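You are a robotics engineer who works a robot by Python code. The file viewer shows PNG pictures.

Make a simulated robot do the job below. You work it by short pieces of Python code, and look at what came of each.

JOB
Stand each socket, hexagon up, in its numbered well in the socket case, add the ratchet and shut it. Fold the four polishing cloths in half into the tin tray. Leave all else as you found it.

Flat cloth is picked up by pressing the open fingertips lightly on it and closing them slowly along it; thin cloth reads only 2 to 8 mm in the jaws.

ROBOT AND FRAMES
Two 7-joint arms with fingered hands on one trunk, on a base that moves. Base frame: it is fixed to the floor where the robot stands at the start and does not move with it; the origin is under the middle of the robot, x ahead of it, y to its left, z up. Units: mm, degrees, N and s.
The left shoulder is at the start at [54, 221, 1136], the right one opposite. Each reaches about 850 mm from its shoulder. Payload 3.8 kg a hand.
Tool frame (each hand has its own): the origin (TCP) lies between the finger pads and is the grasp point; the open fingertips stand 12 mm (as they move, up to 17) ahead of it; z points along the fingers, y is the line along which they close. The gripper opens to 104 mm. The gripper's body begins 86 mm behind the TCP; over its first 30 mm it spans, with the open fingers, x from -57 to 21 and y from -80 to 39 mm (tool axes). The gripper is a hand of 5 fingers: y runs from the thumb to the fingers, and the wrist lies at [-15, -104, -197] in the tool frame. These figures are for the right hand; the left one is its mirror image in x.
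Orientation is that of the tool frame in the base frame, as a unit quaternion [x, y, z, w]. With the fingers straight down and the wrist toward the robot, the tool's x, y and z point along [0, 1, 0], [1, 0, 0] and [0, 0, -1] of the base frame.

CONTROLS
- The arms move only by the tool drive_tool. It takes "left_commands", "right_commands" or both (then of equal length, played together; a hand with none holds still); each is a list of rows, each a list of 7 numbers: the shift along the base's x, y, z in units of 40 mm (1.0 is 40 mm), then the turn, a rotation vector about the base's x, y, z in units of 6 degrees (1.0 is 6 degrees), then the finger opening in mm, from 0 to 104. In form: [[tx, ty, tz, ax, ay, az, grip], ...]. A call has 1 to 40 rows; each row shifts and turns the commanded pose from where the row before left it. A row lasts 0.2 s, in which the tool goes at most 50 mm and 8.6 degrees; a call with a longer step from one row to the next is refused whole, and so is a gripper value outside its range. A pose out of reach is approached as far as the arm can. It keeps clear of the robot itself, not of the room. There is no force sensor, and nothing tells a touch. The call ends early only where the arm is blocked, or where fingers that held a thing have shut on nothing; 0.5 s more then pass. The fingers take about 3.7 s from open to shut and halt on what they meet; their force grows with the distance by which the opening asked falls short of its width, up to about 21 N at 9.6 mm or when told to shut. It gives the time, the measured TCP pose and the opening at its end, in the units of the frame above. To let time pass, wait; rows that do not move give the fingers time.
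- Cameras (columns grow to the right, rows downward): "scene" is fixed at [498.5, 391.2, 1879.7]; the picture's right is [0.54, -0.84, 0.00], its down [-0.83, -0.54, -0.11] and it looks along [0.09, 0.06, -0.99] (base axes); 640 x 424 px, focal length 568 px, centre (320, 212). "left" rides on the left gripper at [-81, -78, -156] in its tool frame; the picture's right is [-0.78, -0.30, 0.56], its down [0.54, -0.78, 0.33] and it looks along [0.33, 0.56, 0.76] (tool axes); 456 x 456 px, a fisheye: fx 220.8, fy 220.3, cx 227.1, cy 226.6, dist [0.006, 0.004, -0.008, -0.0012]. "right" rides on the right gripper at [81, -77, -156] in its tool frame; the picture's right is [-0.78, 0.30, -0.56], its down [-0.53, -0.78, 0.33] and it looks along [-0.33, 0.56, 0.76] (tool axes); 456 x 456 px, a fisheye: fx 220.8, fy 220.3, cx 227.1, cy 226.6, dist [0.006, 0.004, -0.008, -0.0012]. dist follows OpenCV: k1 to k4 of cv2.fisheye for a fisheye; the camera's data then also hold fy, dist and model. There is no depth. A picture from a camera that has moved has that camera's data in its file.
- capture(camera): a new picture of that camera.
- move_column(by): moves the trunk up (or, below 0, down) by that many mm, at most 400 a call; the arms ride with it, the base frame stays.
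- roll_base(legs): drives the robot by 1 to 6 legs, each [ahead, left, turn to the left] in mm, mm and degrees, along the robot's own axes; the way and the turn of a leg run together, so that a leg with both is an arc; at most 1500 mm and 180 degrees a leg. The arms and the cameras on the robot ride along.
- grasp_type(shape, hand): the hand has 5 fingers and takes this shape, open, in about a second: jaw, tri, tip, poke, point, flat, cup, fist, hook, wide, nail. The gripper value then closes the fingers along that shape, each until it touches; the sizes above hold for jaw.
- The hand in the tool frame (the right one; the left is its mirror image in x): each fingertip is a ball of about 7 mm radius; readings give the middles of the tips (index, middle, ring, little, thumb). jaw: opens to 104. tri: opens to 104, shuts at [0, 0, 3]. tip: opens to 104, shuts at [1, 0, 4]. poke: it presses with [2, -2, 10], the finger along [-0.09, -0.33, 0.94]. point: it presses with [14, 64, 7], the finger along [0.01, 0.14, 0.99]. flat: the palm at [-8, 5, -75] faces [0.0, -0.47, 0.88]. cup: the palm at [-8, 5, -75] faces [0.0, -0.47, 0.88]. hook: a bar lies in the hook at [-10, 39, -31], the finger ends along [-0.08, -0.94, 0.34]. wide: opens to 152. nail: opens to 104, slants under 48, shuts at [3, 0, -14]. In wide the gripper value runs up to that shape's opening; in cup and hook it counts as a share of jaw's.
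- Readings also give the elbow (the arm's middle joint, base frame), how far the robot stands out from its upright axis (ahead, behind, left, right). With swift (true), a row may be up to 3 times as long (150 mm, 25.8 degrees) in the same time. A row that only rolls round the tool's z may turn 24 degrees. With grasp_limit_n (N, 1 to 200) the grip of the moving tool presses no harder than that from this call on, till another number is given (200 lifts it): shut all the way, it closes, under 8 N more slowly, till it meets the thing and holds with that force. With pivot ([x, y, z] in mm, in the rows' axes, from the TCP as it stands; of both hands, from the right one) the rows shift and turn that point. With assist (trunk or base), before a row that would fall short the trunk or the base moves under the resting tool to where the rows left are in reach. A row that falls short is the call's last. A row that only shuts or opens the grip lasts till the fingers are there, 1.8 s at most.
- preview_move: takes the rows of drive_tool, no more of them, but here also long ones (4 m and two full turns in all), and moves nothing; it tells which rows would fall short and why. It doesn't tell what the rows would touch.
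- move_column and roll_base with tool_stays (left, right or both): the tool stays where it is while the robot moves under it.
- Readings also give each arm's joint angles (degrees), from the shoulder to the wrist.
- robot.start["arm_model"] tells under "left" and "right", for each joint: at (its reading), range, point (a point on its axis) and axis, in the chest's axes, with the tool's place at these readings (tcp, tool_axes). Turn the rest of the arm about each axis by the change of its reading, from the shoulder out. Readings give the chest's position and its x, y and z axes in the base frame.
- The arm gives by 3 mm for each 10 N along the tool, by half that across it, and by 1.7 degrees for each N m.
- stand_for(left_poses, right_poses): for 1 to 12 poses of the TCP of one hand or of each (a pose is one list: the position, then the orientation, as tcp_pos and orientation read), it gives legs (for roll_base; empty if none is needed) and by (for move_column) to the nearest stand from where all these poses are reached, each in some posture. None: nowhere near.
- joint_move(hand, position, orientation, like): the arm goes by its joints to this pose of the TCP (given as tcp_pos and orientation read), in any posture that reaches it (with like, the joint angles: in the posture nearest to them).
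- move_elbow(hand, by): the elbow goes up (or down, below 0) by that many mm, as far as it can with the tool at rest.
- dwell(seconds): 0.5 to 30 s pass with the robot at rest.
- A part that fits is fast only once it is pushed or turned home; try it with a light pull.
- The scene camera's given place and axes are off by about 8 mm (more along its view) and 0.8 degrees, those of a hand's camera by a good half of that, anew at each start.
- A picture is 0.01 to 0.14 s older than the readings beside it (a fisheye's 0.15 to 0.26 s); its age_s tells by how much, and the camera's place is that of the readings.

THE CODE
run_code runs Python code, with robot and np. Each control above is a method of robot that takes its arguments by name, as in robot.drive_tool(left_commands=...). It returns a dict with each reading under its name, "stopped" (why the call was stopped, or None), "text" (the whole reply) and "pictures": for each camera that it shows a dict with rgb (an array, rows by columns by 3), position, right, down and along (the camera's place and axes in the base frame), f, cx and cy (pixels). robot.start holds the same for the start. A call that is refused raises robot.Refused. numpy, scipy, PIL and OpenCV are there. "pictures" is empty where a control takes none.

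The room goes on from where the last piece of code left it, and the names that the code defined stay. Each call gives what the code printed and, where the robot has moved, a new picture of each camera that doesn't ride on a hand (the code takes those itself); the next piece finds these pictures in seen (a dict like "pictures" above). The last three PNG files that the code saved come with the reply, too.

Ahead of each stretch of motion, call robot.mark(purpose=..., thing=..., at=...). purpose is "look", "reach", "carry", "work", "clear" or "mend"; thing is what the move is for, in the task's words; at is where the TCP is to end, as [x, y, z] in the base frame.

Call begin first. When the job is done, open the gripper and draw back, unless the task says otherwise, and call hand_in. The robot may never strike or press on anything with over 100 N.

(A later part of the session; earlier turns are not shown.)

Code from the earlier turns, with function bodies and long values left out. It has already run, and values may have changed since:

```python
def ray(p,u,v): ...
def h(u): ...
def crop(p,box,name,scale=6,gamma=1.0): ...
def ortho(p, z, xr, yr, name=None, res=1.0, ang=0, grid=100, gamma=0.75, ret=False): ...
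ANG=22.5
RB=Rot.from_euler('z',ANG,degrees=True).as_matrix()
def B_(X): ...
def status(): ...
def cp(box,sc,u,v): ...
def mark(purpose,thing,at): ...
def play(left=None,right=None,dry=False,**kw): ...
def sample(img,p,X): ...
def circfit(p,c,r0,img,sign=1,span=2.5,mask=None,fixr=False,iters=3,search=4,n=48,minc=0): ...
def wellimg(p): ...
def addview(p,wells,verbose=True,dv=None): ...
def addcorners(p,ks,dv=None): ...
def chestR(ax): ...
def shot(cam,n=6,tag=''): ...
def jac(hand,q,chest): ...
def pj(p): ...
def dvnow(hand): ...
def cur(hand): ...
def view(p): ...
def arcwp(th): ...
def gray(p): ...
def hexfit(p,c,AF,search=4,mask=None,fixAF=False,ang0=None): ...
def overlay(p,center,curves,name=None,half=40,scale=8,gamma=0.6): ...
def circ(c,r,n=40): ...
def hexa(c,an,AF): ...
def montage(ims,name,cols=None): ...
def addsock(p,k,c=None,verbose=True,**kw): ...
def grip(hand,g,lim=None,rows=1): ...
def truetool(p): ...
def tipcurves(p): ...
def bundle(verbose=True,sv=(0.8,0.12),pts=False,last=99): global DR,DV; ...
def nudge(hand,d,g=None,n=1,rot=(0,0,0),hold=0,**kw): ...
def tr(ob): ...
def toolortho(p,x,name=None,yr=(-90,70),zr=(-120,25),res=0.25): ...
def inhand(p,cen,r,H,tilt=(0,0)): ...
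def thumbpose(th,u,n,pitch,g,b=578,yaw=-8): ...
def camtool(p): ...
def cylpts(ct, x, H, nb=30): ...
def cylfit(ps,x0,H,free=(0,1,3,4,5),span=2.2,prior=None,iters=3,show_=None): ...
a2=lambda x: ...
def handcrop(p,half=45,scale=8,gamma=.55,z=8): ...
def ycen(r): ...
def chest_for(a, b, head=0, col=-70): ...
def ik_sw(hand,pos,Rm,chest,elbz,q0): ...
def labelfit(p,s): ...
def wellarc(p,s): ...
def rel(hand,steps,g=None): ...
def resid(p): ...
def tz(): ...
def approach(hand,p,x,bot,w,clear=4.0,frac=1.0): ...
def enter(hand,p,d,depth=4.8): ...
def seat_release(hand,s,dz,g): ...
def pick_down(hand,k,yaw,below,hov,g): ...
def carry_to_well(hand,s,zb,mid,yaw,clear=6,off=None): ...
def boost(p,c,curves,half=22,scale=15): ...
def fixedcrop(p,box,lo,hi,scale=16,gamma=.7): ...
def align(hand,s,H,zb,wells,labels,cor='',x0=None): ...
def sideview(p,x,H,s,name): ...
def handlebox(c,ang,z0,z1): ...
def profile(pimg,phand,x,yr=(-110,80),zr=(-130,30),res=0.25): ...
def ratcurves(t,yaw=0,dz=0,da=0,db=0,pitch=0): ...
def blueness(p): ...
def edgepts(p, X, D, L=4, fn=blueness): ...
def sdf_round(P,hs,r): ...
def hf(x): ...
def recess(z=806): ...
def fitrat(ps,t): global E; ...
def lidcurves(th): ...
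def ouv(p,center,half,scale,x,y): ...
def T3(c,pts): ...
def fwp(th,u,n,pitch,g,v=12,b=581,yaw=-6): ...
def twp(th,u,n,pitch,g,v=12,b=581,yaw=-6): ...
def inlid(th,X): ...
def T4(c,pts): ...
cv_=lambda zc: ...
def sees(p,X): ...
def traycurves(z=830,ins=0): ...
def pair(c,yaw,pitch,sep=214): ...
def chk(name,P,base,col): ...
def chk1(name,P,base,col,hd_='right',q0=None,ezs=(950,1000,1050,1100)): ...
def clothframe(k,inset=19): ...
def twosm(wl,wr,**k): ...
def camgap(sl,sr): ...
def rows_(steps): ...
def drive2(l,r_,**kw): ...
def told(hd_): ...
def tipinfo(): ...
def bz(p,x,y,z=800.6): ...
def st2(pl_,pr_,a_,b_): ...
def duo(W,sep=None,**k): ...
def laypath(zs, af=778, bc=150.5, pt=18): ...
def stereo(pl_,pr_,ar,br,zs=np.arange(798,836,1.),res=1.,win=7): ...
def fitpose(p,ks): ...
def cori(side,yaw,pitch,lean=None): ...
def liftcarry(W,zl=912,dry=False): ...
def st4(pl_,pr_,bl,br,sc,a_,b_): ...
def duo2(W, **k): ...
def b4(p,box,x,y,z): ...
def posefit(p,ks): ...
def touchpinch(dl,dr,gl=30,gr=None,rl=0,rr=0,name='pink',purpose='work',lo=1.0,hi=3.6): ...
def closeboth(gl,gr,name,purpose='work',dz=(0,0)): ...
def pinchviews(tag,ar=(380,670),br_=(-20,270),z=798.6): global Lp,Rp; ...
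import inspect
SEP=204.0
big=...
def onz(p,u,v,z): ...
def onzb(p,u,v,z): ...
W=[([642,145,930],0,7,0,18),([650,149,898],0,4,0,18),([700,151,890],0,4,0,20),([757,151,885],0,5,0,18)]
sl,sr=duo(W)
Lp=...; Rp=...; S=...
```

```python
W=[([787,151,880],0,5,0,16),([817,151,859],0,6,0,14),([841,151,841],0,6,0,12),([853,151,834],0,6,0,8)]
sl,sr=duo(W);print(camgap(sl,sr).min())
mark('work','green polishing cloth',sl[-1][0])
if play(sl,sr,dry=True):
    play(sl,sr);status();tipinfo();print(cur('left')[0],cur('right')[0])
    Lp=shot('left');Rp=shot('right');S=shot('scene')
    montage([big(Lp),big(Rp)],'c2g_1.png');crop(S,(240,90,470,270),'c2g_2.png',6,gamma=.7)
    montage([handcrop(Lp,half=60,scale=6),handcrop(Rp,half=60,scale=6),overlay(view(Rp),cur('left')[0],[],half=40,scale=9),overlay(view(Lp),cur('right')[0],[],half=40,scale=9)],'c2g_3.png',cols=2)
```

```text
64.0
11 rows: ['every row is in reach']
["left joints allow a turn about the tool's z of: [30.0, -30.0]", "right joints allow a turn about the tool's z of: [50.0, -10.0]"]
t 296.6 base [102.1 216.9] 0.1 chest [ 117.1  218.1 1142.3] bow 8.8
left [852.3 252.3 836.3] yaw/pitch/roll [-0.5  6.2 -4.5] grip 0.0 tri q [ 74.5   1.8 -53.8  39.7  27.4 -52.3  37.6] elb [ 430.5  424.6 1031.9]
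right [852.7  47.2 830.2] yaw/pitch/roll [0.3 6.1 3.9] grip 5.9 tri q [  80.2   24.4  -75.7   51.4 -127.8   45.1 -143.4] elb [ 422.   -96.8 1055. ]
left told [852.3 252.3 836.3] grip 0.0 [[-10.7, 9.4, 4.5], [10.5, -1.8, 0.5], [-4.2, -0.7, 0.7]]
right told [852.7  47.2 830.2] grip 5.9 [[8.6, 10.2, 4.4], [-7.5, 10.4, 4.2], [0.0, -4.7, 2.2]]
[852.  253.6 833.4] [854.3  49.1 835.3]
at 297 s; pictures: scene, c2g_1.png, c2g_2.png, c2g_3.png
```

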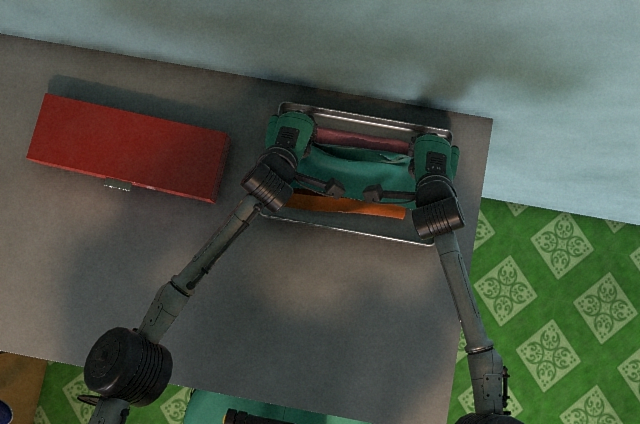

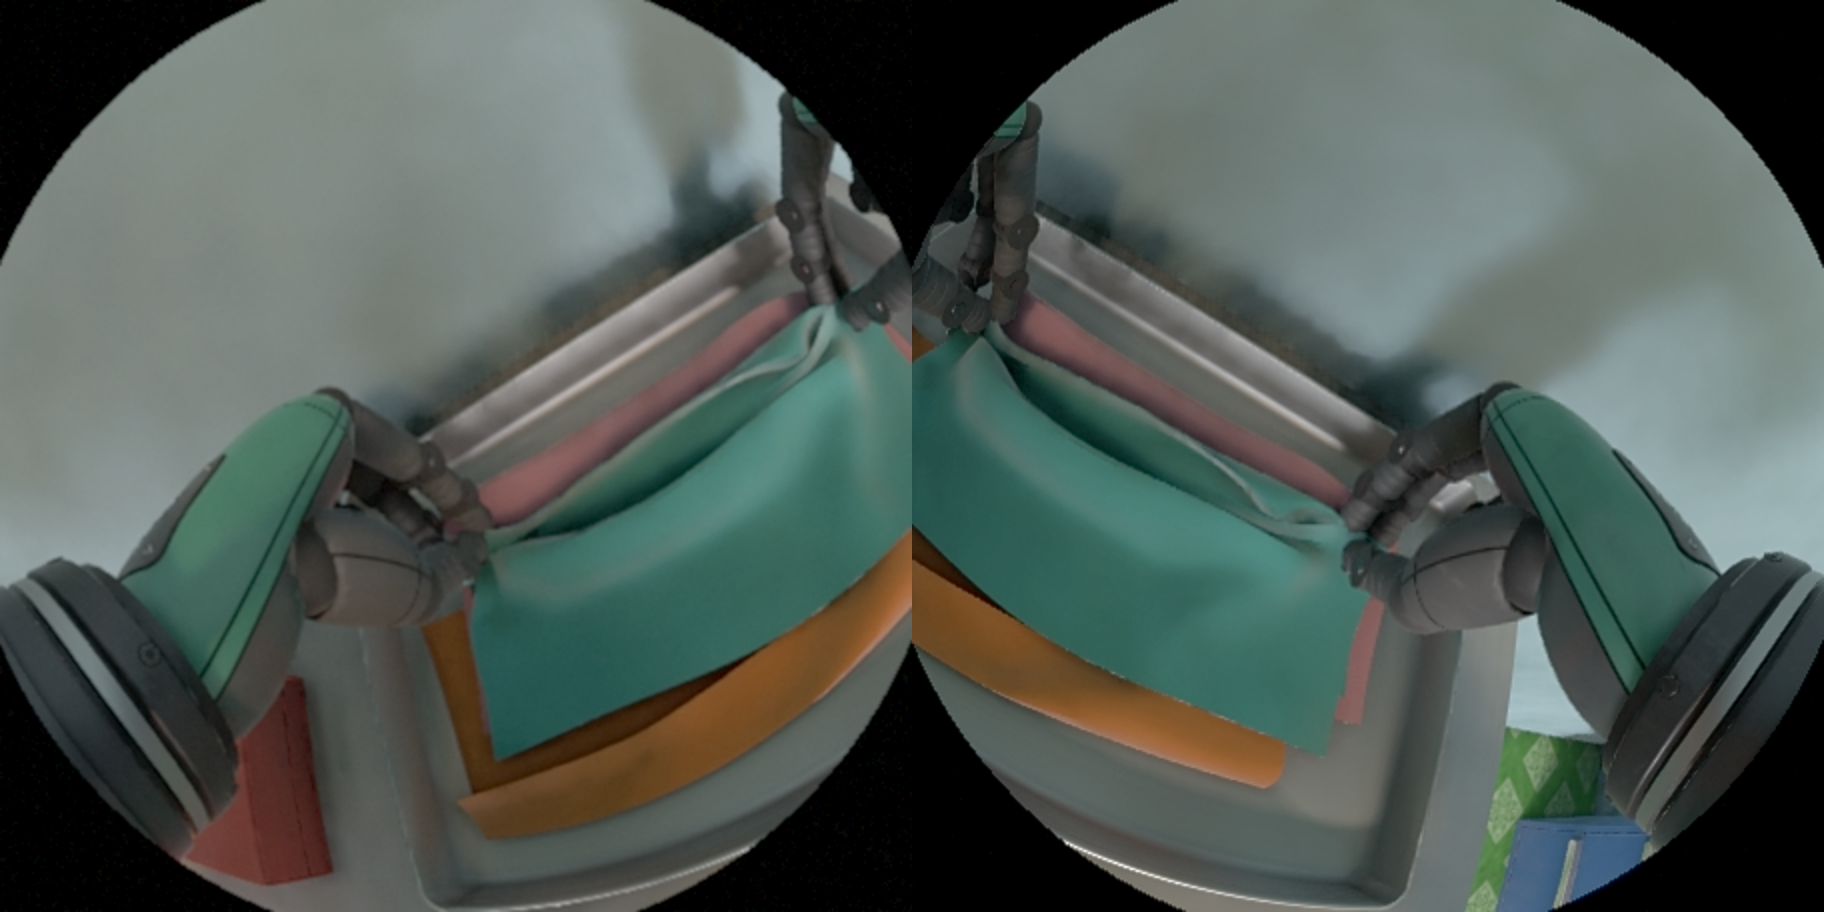

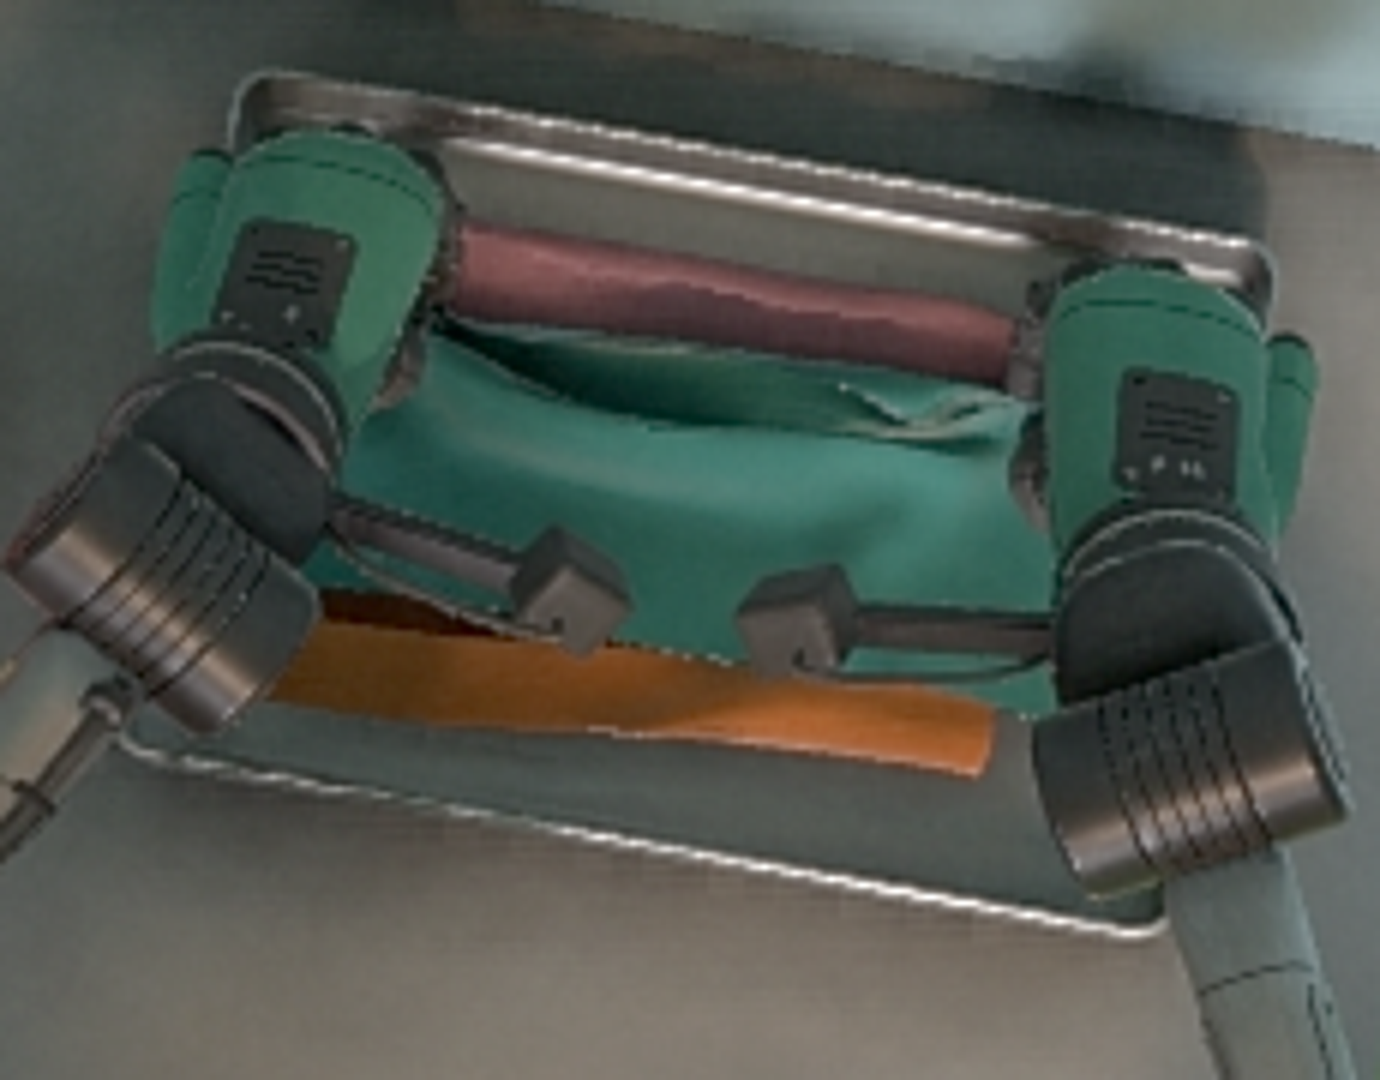

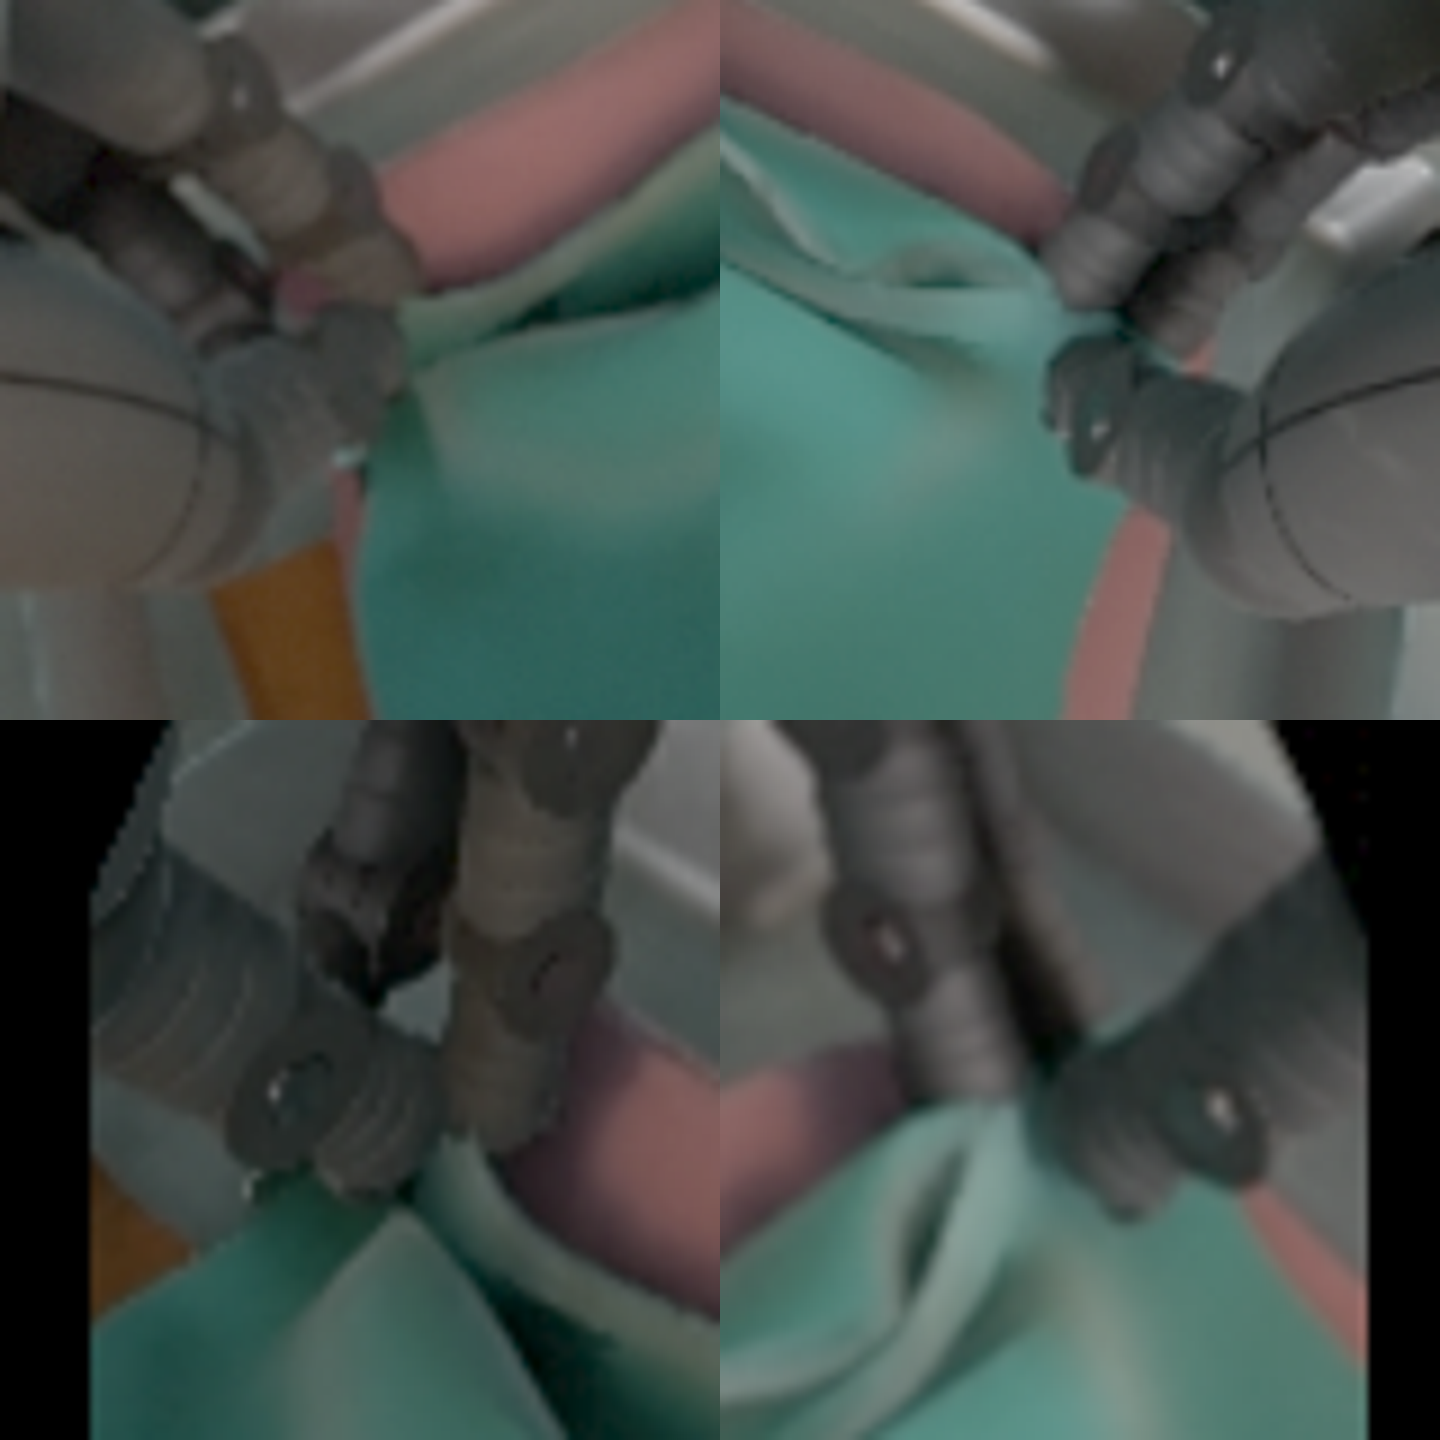

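```python
montage([ortho(view(p),812,(690,920),(-10,320),None,res=.4,ang=ANG,grid=20,gamma=.6) for p in(Lp,Rp)],'c2h_1.png',cols=1)
crop(Lp,(210,280,456,440),'c2h_2.png',6,gamma=.55);crop(Rp,(0,250,260,420),'c2h_3.png',6,gamma=.55)
```

```text
at 297 s; pictures: c2h_1.png, c2h_2.png, c2h_3.png
```

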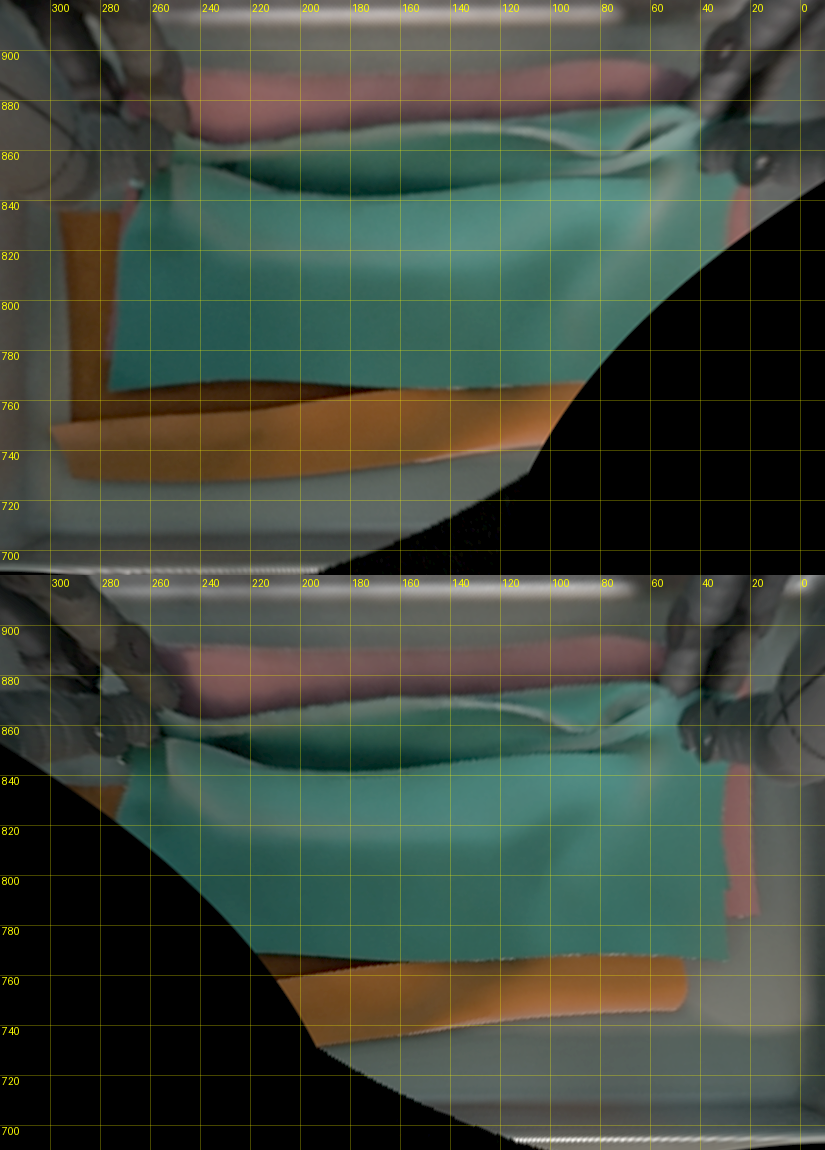

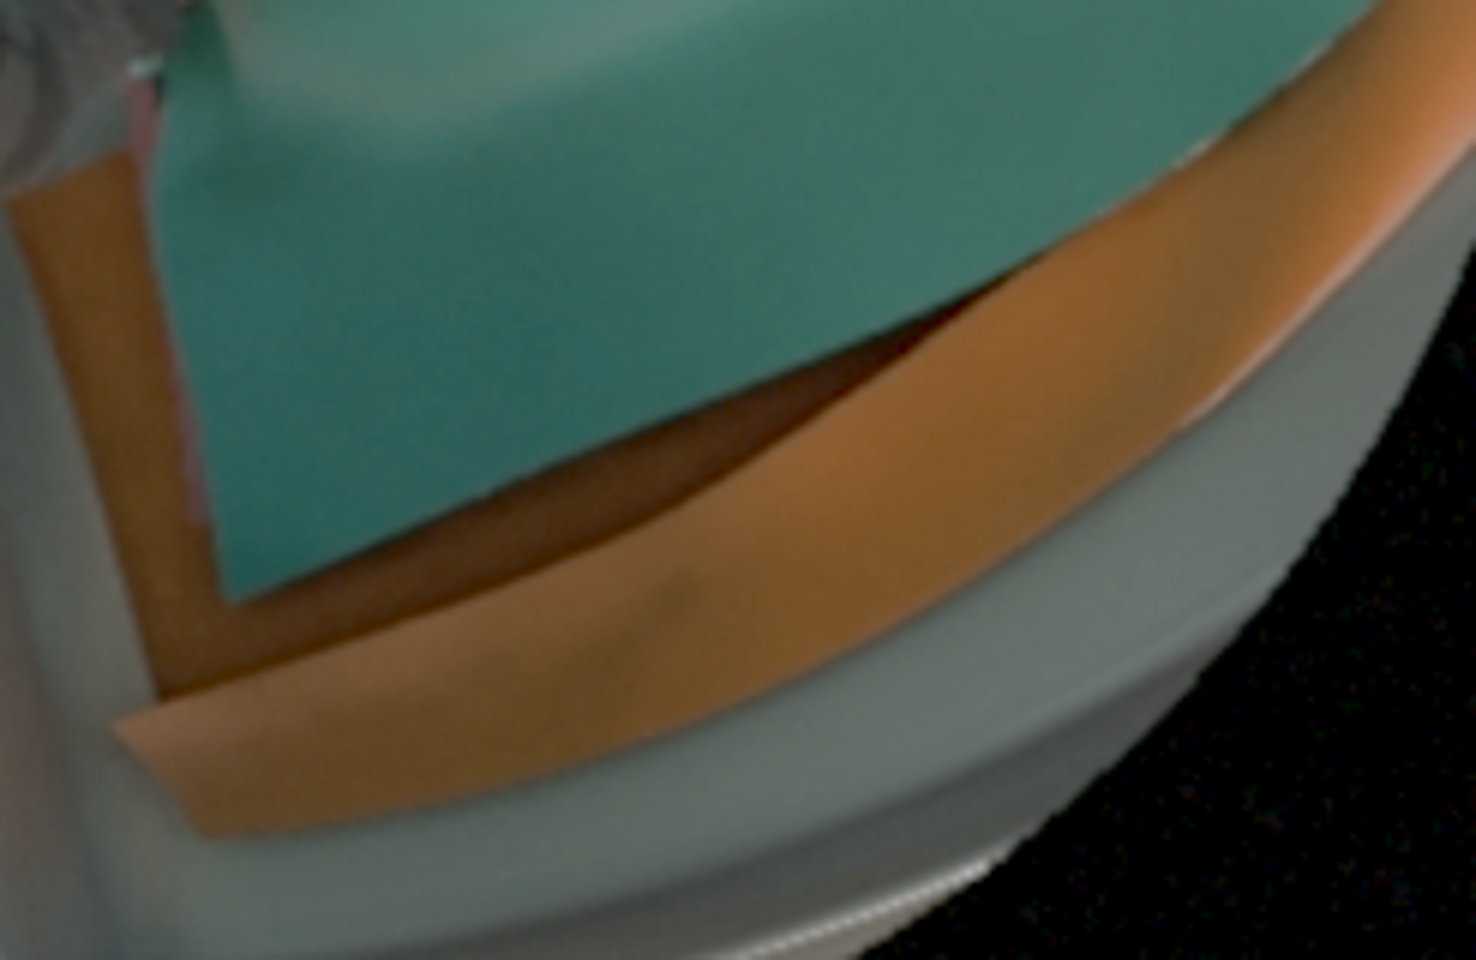

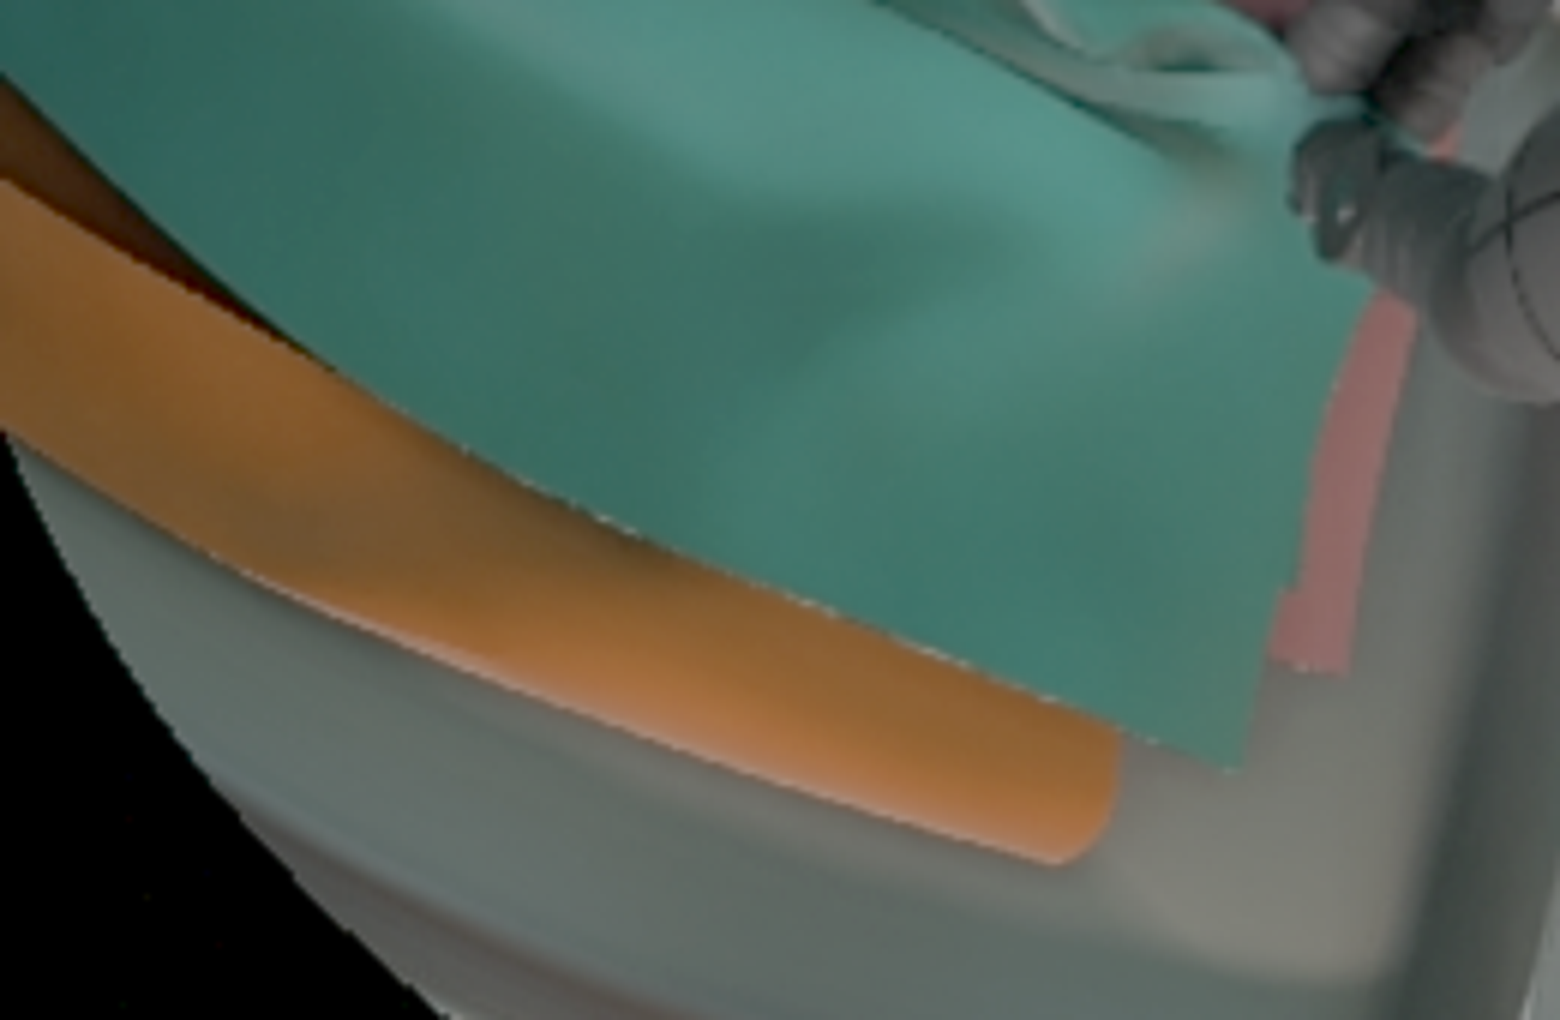

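```python
mark('clear','green polishing cloth',cur('left')[0]+[14,0,45])
st=[((2,0,0),14,(0,-.5,0)),((3,0,0),20,(0,-.5,0)),((3,0,0),26,(0,-.5,0)),((3,0,1),30,(0,-.5,0)),((3,0,3),30,(0,-.5,0)),((2,0,8),30,(0,-.5,0)),((0,0,15),30),((-2,0,18),30)]
t=robot.preview_move(left_commands=rows_(st),right_commands=rows_(st))['text'];print([l for l in t.split('\n') if 'fingertips' not in l])
if 'short' not in t:
    drive2(st,st);status();tipinfo()
    Lp=shot('left');Rp=shot('right');S=shot('scene')
    montage([big(Lp),big(Rp)],'c2i_1.png')
    montage([ortho(view(p),812,(690,930),(-10,320),None,res=.4,ang=ANG,grid=20,gamma=.6) for p in(Lp,Rp)],'c2i_2.png',cols=1)
```

```text
['every row is in reach']
t 298.7 base [102. 217.] 0.1 chest [ 117.   218.1 1142.3] bow 8.8
left [866.5 253.8 881.6] yaw/pitch/roll [-0.7  9.1 -4.4] grip 28.5 tri q [ 77.7   1.9 -52.4  40.6  26.9 -53.8  36.8] elb [ 435.1  426.  1048. ]
right [866.   46.9 874.9] yaw/pitch/roll [0.5 9.1 3.5] grip 29.6 tri q [  83.6   25.1  -75.3   53.  -128.4   46.4 -143. ] elb [ 425.8 -100.6 1070.9]
left told [866.5 253.8 881.6] grip 28.5 [[-8.2, 21.4, 3.3], [8.1, 22.0, 3.9], [0.4, -22.6, 3.1]]
right told [866.   46.9 874.9] grip 29.6 [[9.3, 22.0, 4.3], [-9.7, 22.2, 4.3], [0.2, -23.4, 2.7]]
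at 299 s; pictures: scene, c2i_1.png, c2i_2.png
```

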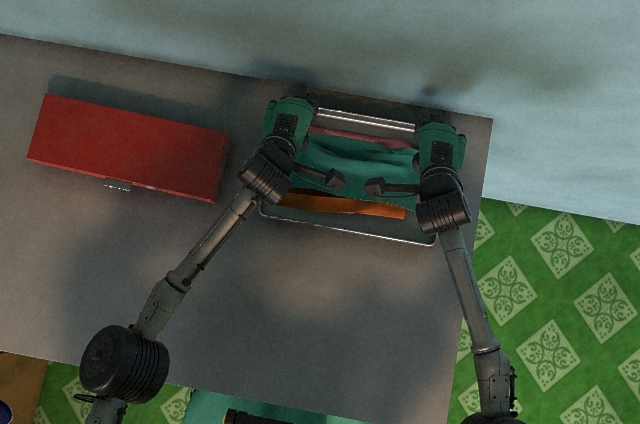

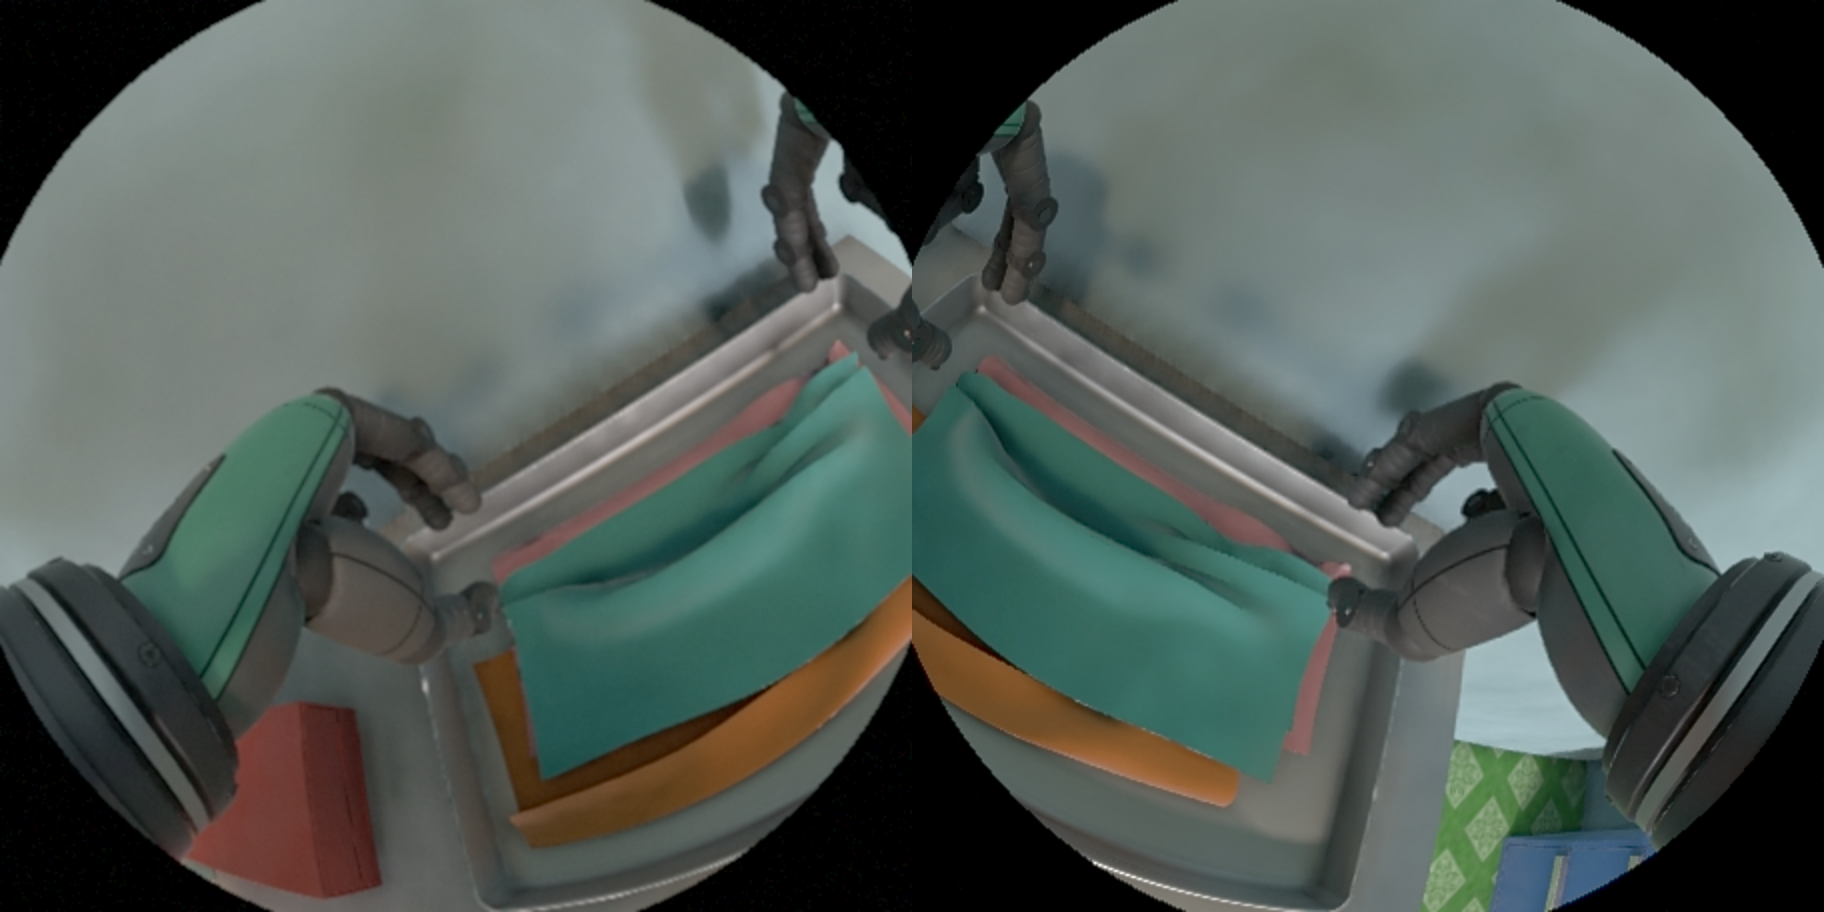

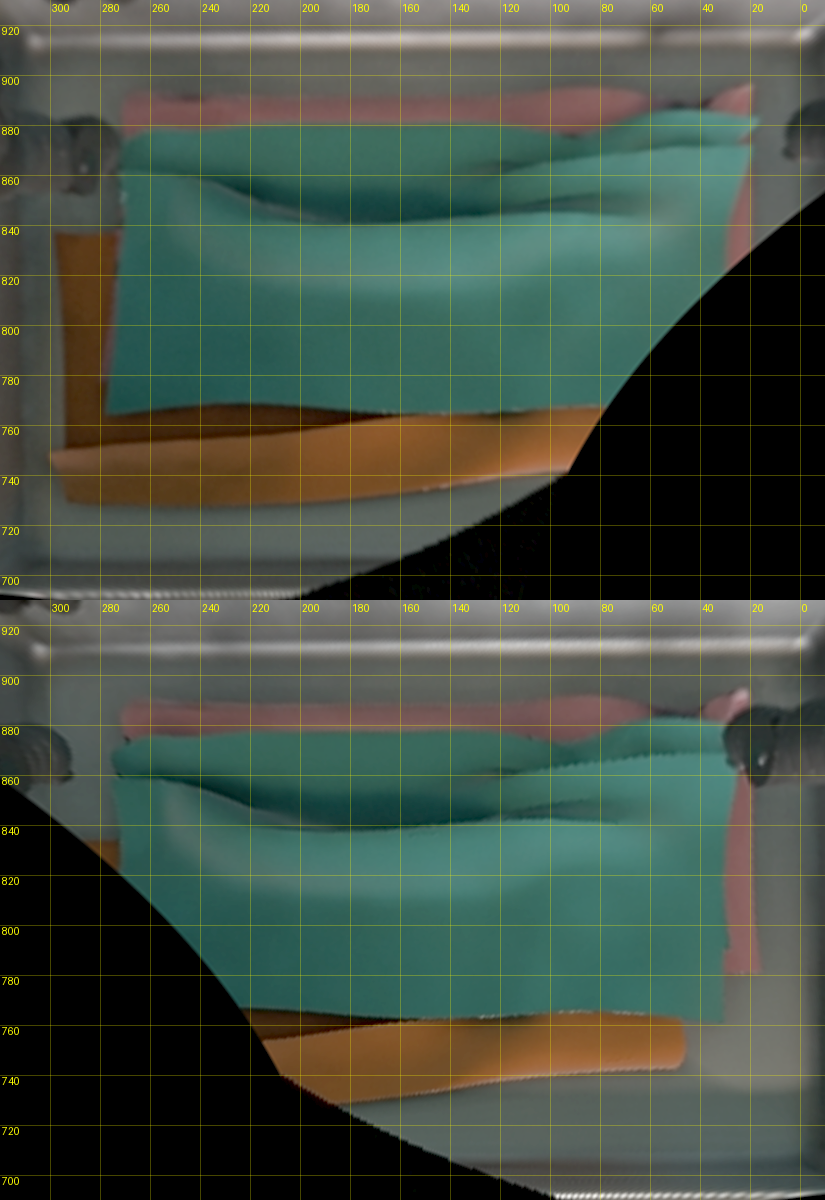

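```python
def onb(p,u,v,b):
    o,d=ray(p,u,v);o=B_(o);d=RB.T@d;return np.round(o+d*(b-o[1])/d[1],1)
for b in (290,293,296):
    print(b,onb(view(Lp),h(511),h(818),b),onb(view(Lp),h(531),h(847),b),onb(view(Lp),h(474),h(662),b))
crop(Lp,(230,330,456,440),'c2j_1.png',7,gamma=.5);crop(Rp,(0,280,220,420),'c2j_2.png',7,gamma=.5)
crop(S,(250,150,450,250),'c2j_3.png',8,gamma=.6)
```

```text
290 [750.  290.  829.7] [731.  290.  818.2] [833.6 290.  825.8]
293 [749.4 293.  824.1] [729.9 293.  812.2] [835.4 293.  820.1]
296 [748.8 296.  818.4] [728.7 296.  806.3] [837.2 296.  814.3]
at 299 s; pictures: c2j_1.png, c2j_2.png, c2j_3.png
```

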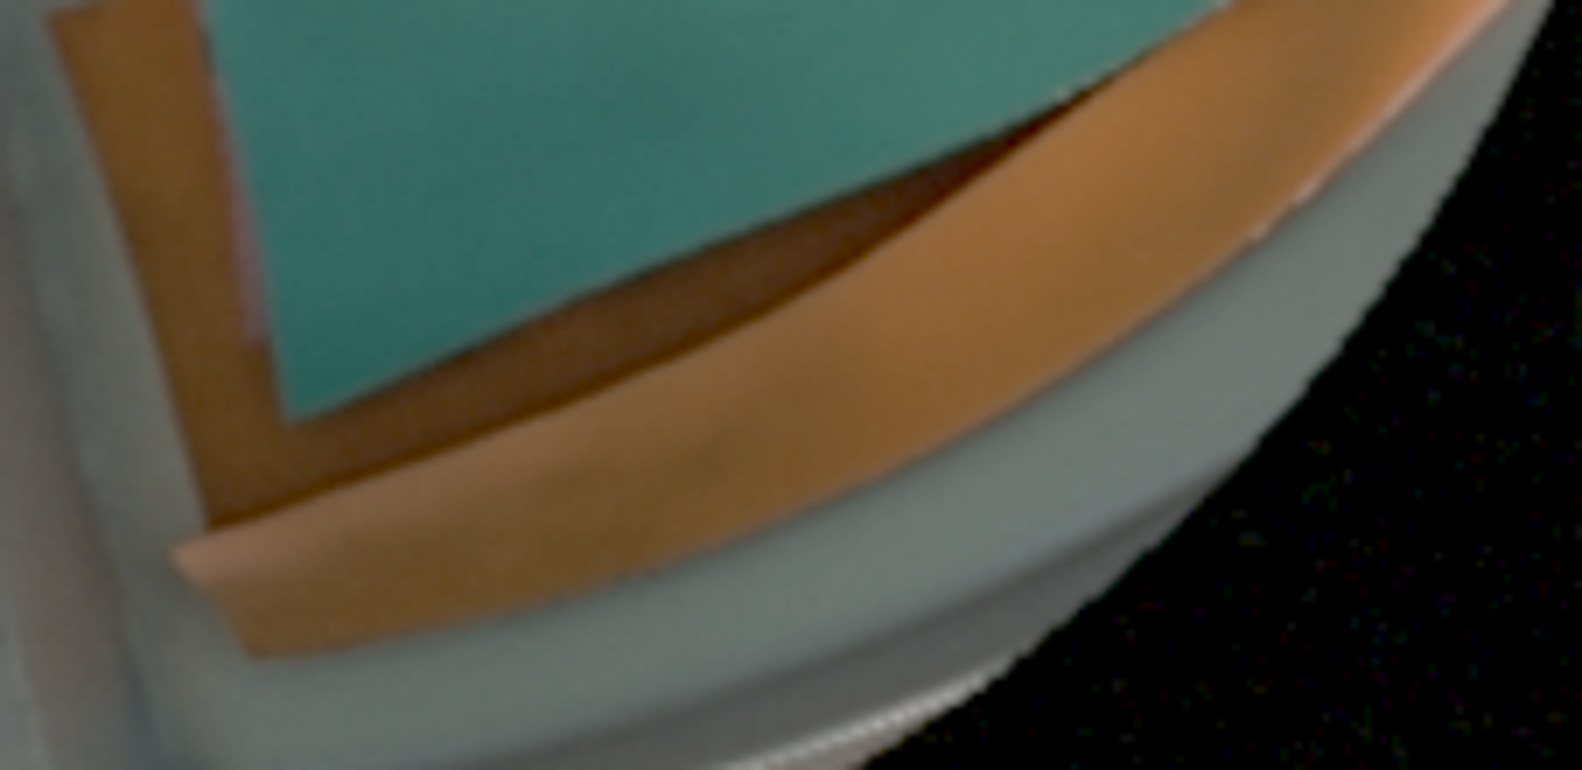

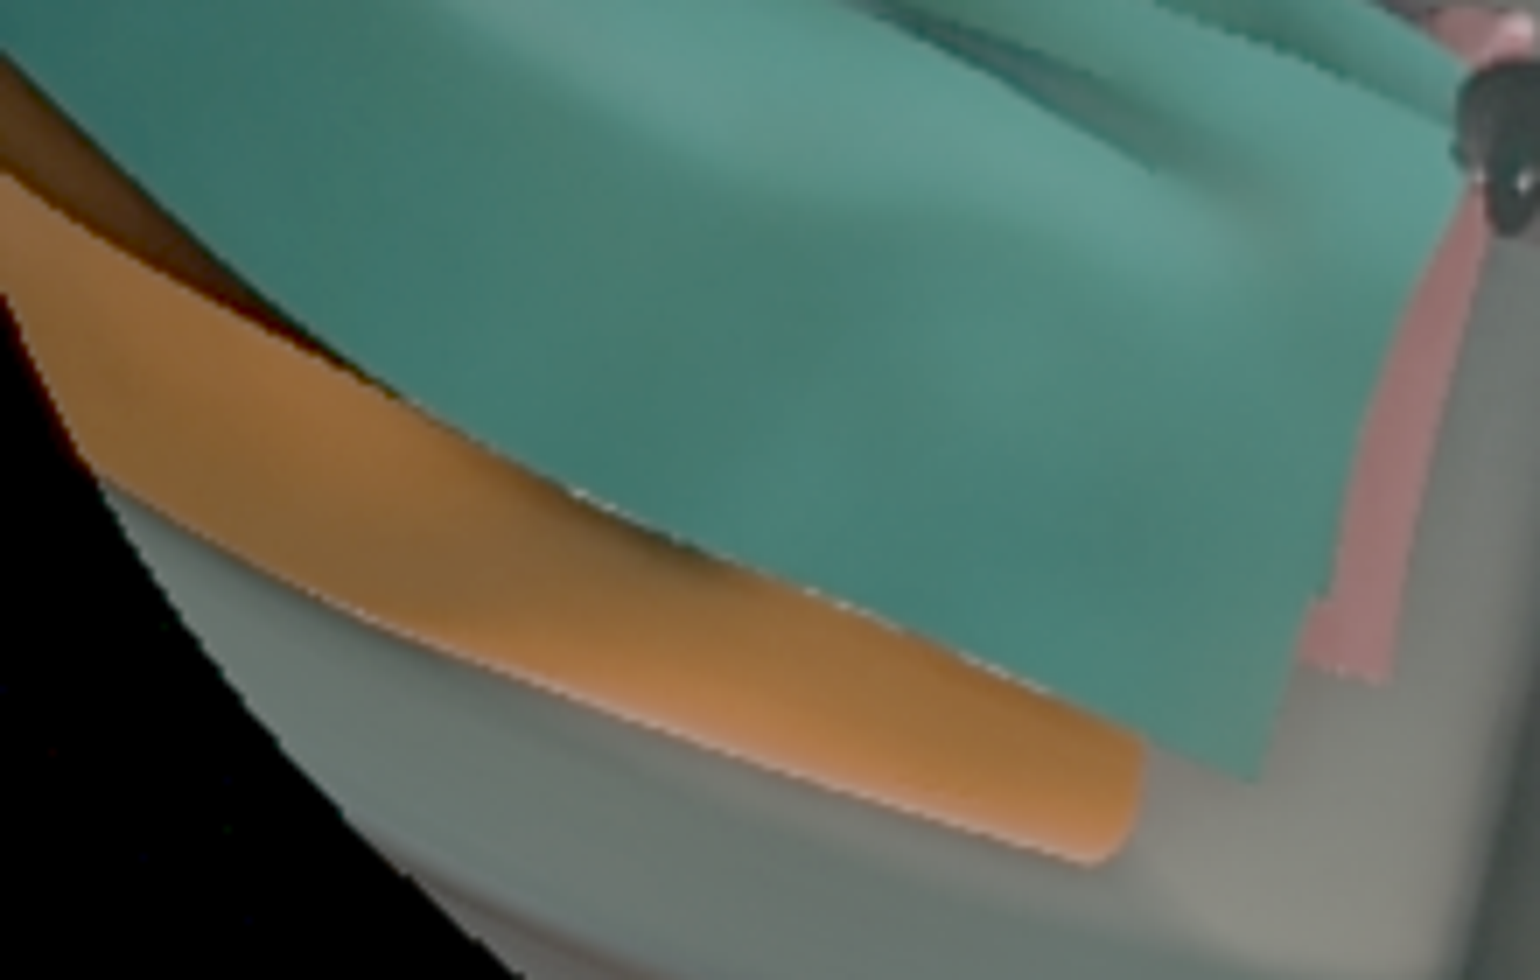

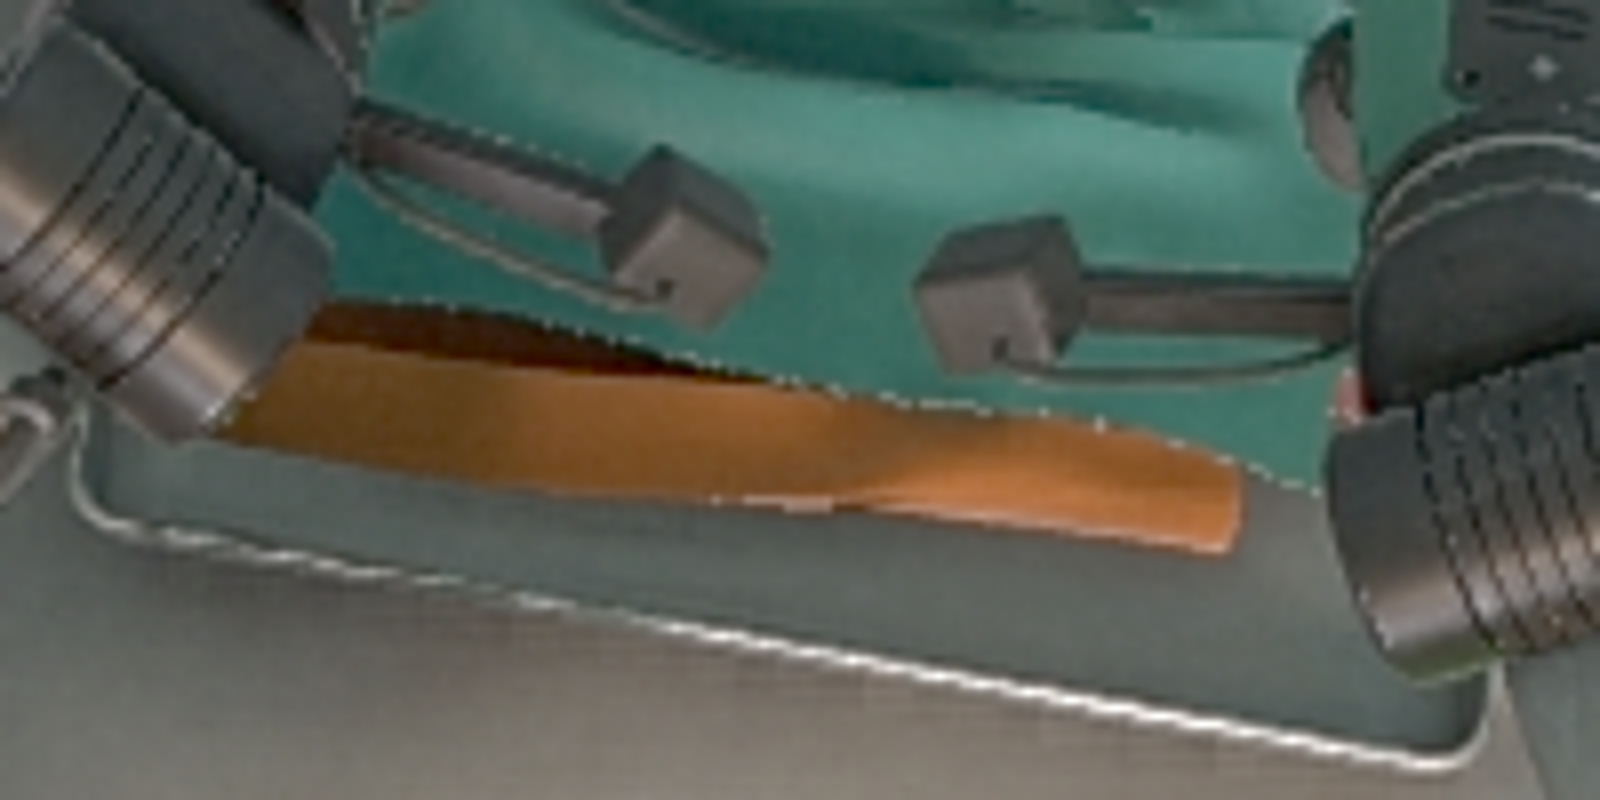

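```python
for p in (Lp,Rp): print(B_(np.array(view(p)['position'])))
ims=[]
for z in (815,825,835):
    ims+= [ortho(view(p),z,(715,905),(60,240),None,res=.4,ang=ANG,grid=20,gamma=.6) for p in(Lp,Rp,S)]
montage(ims,'c2k_1.png',cols=3)
```

```text
[ 771.8  184.5 1028. ]
[ 769.6  121.1 1025.7]
at 299 s; pictures: c2k_1.png
```

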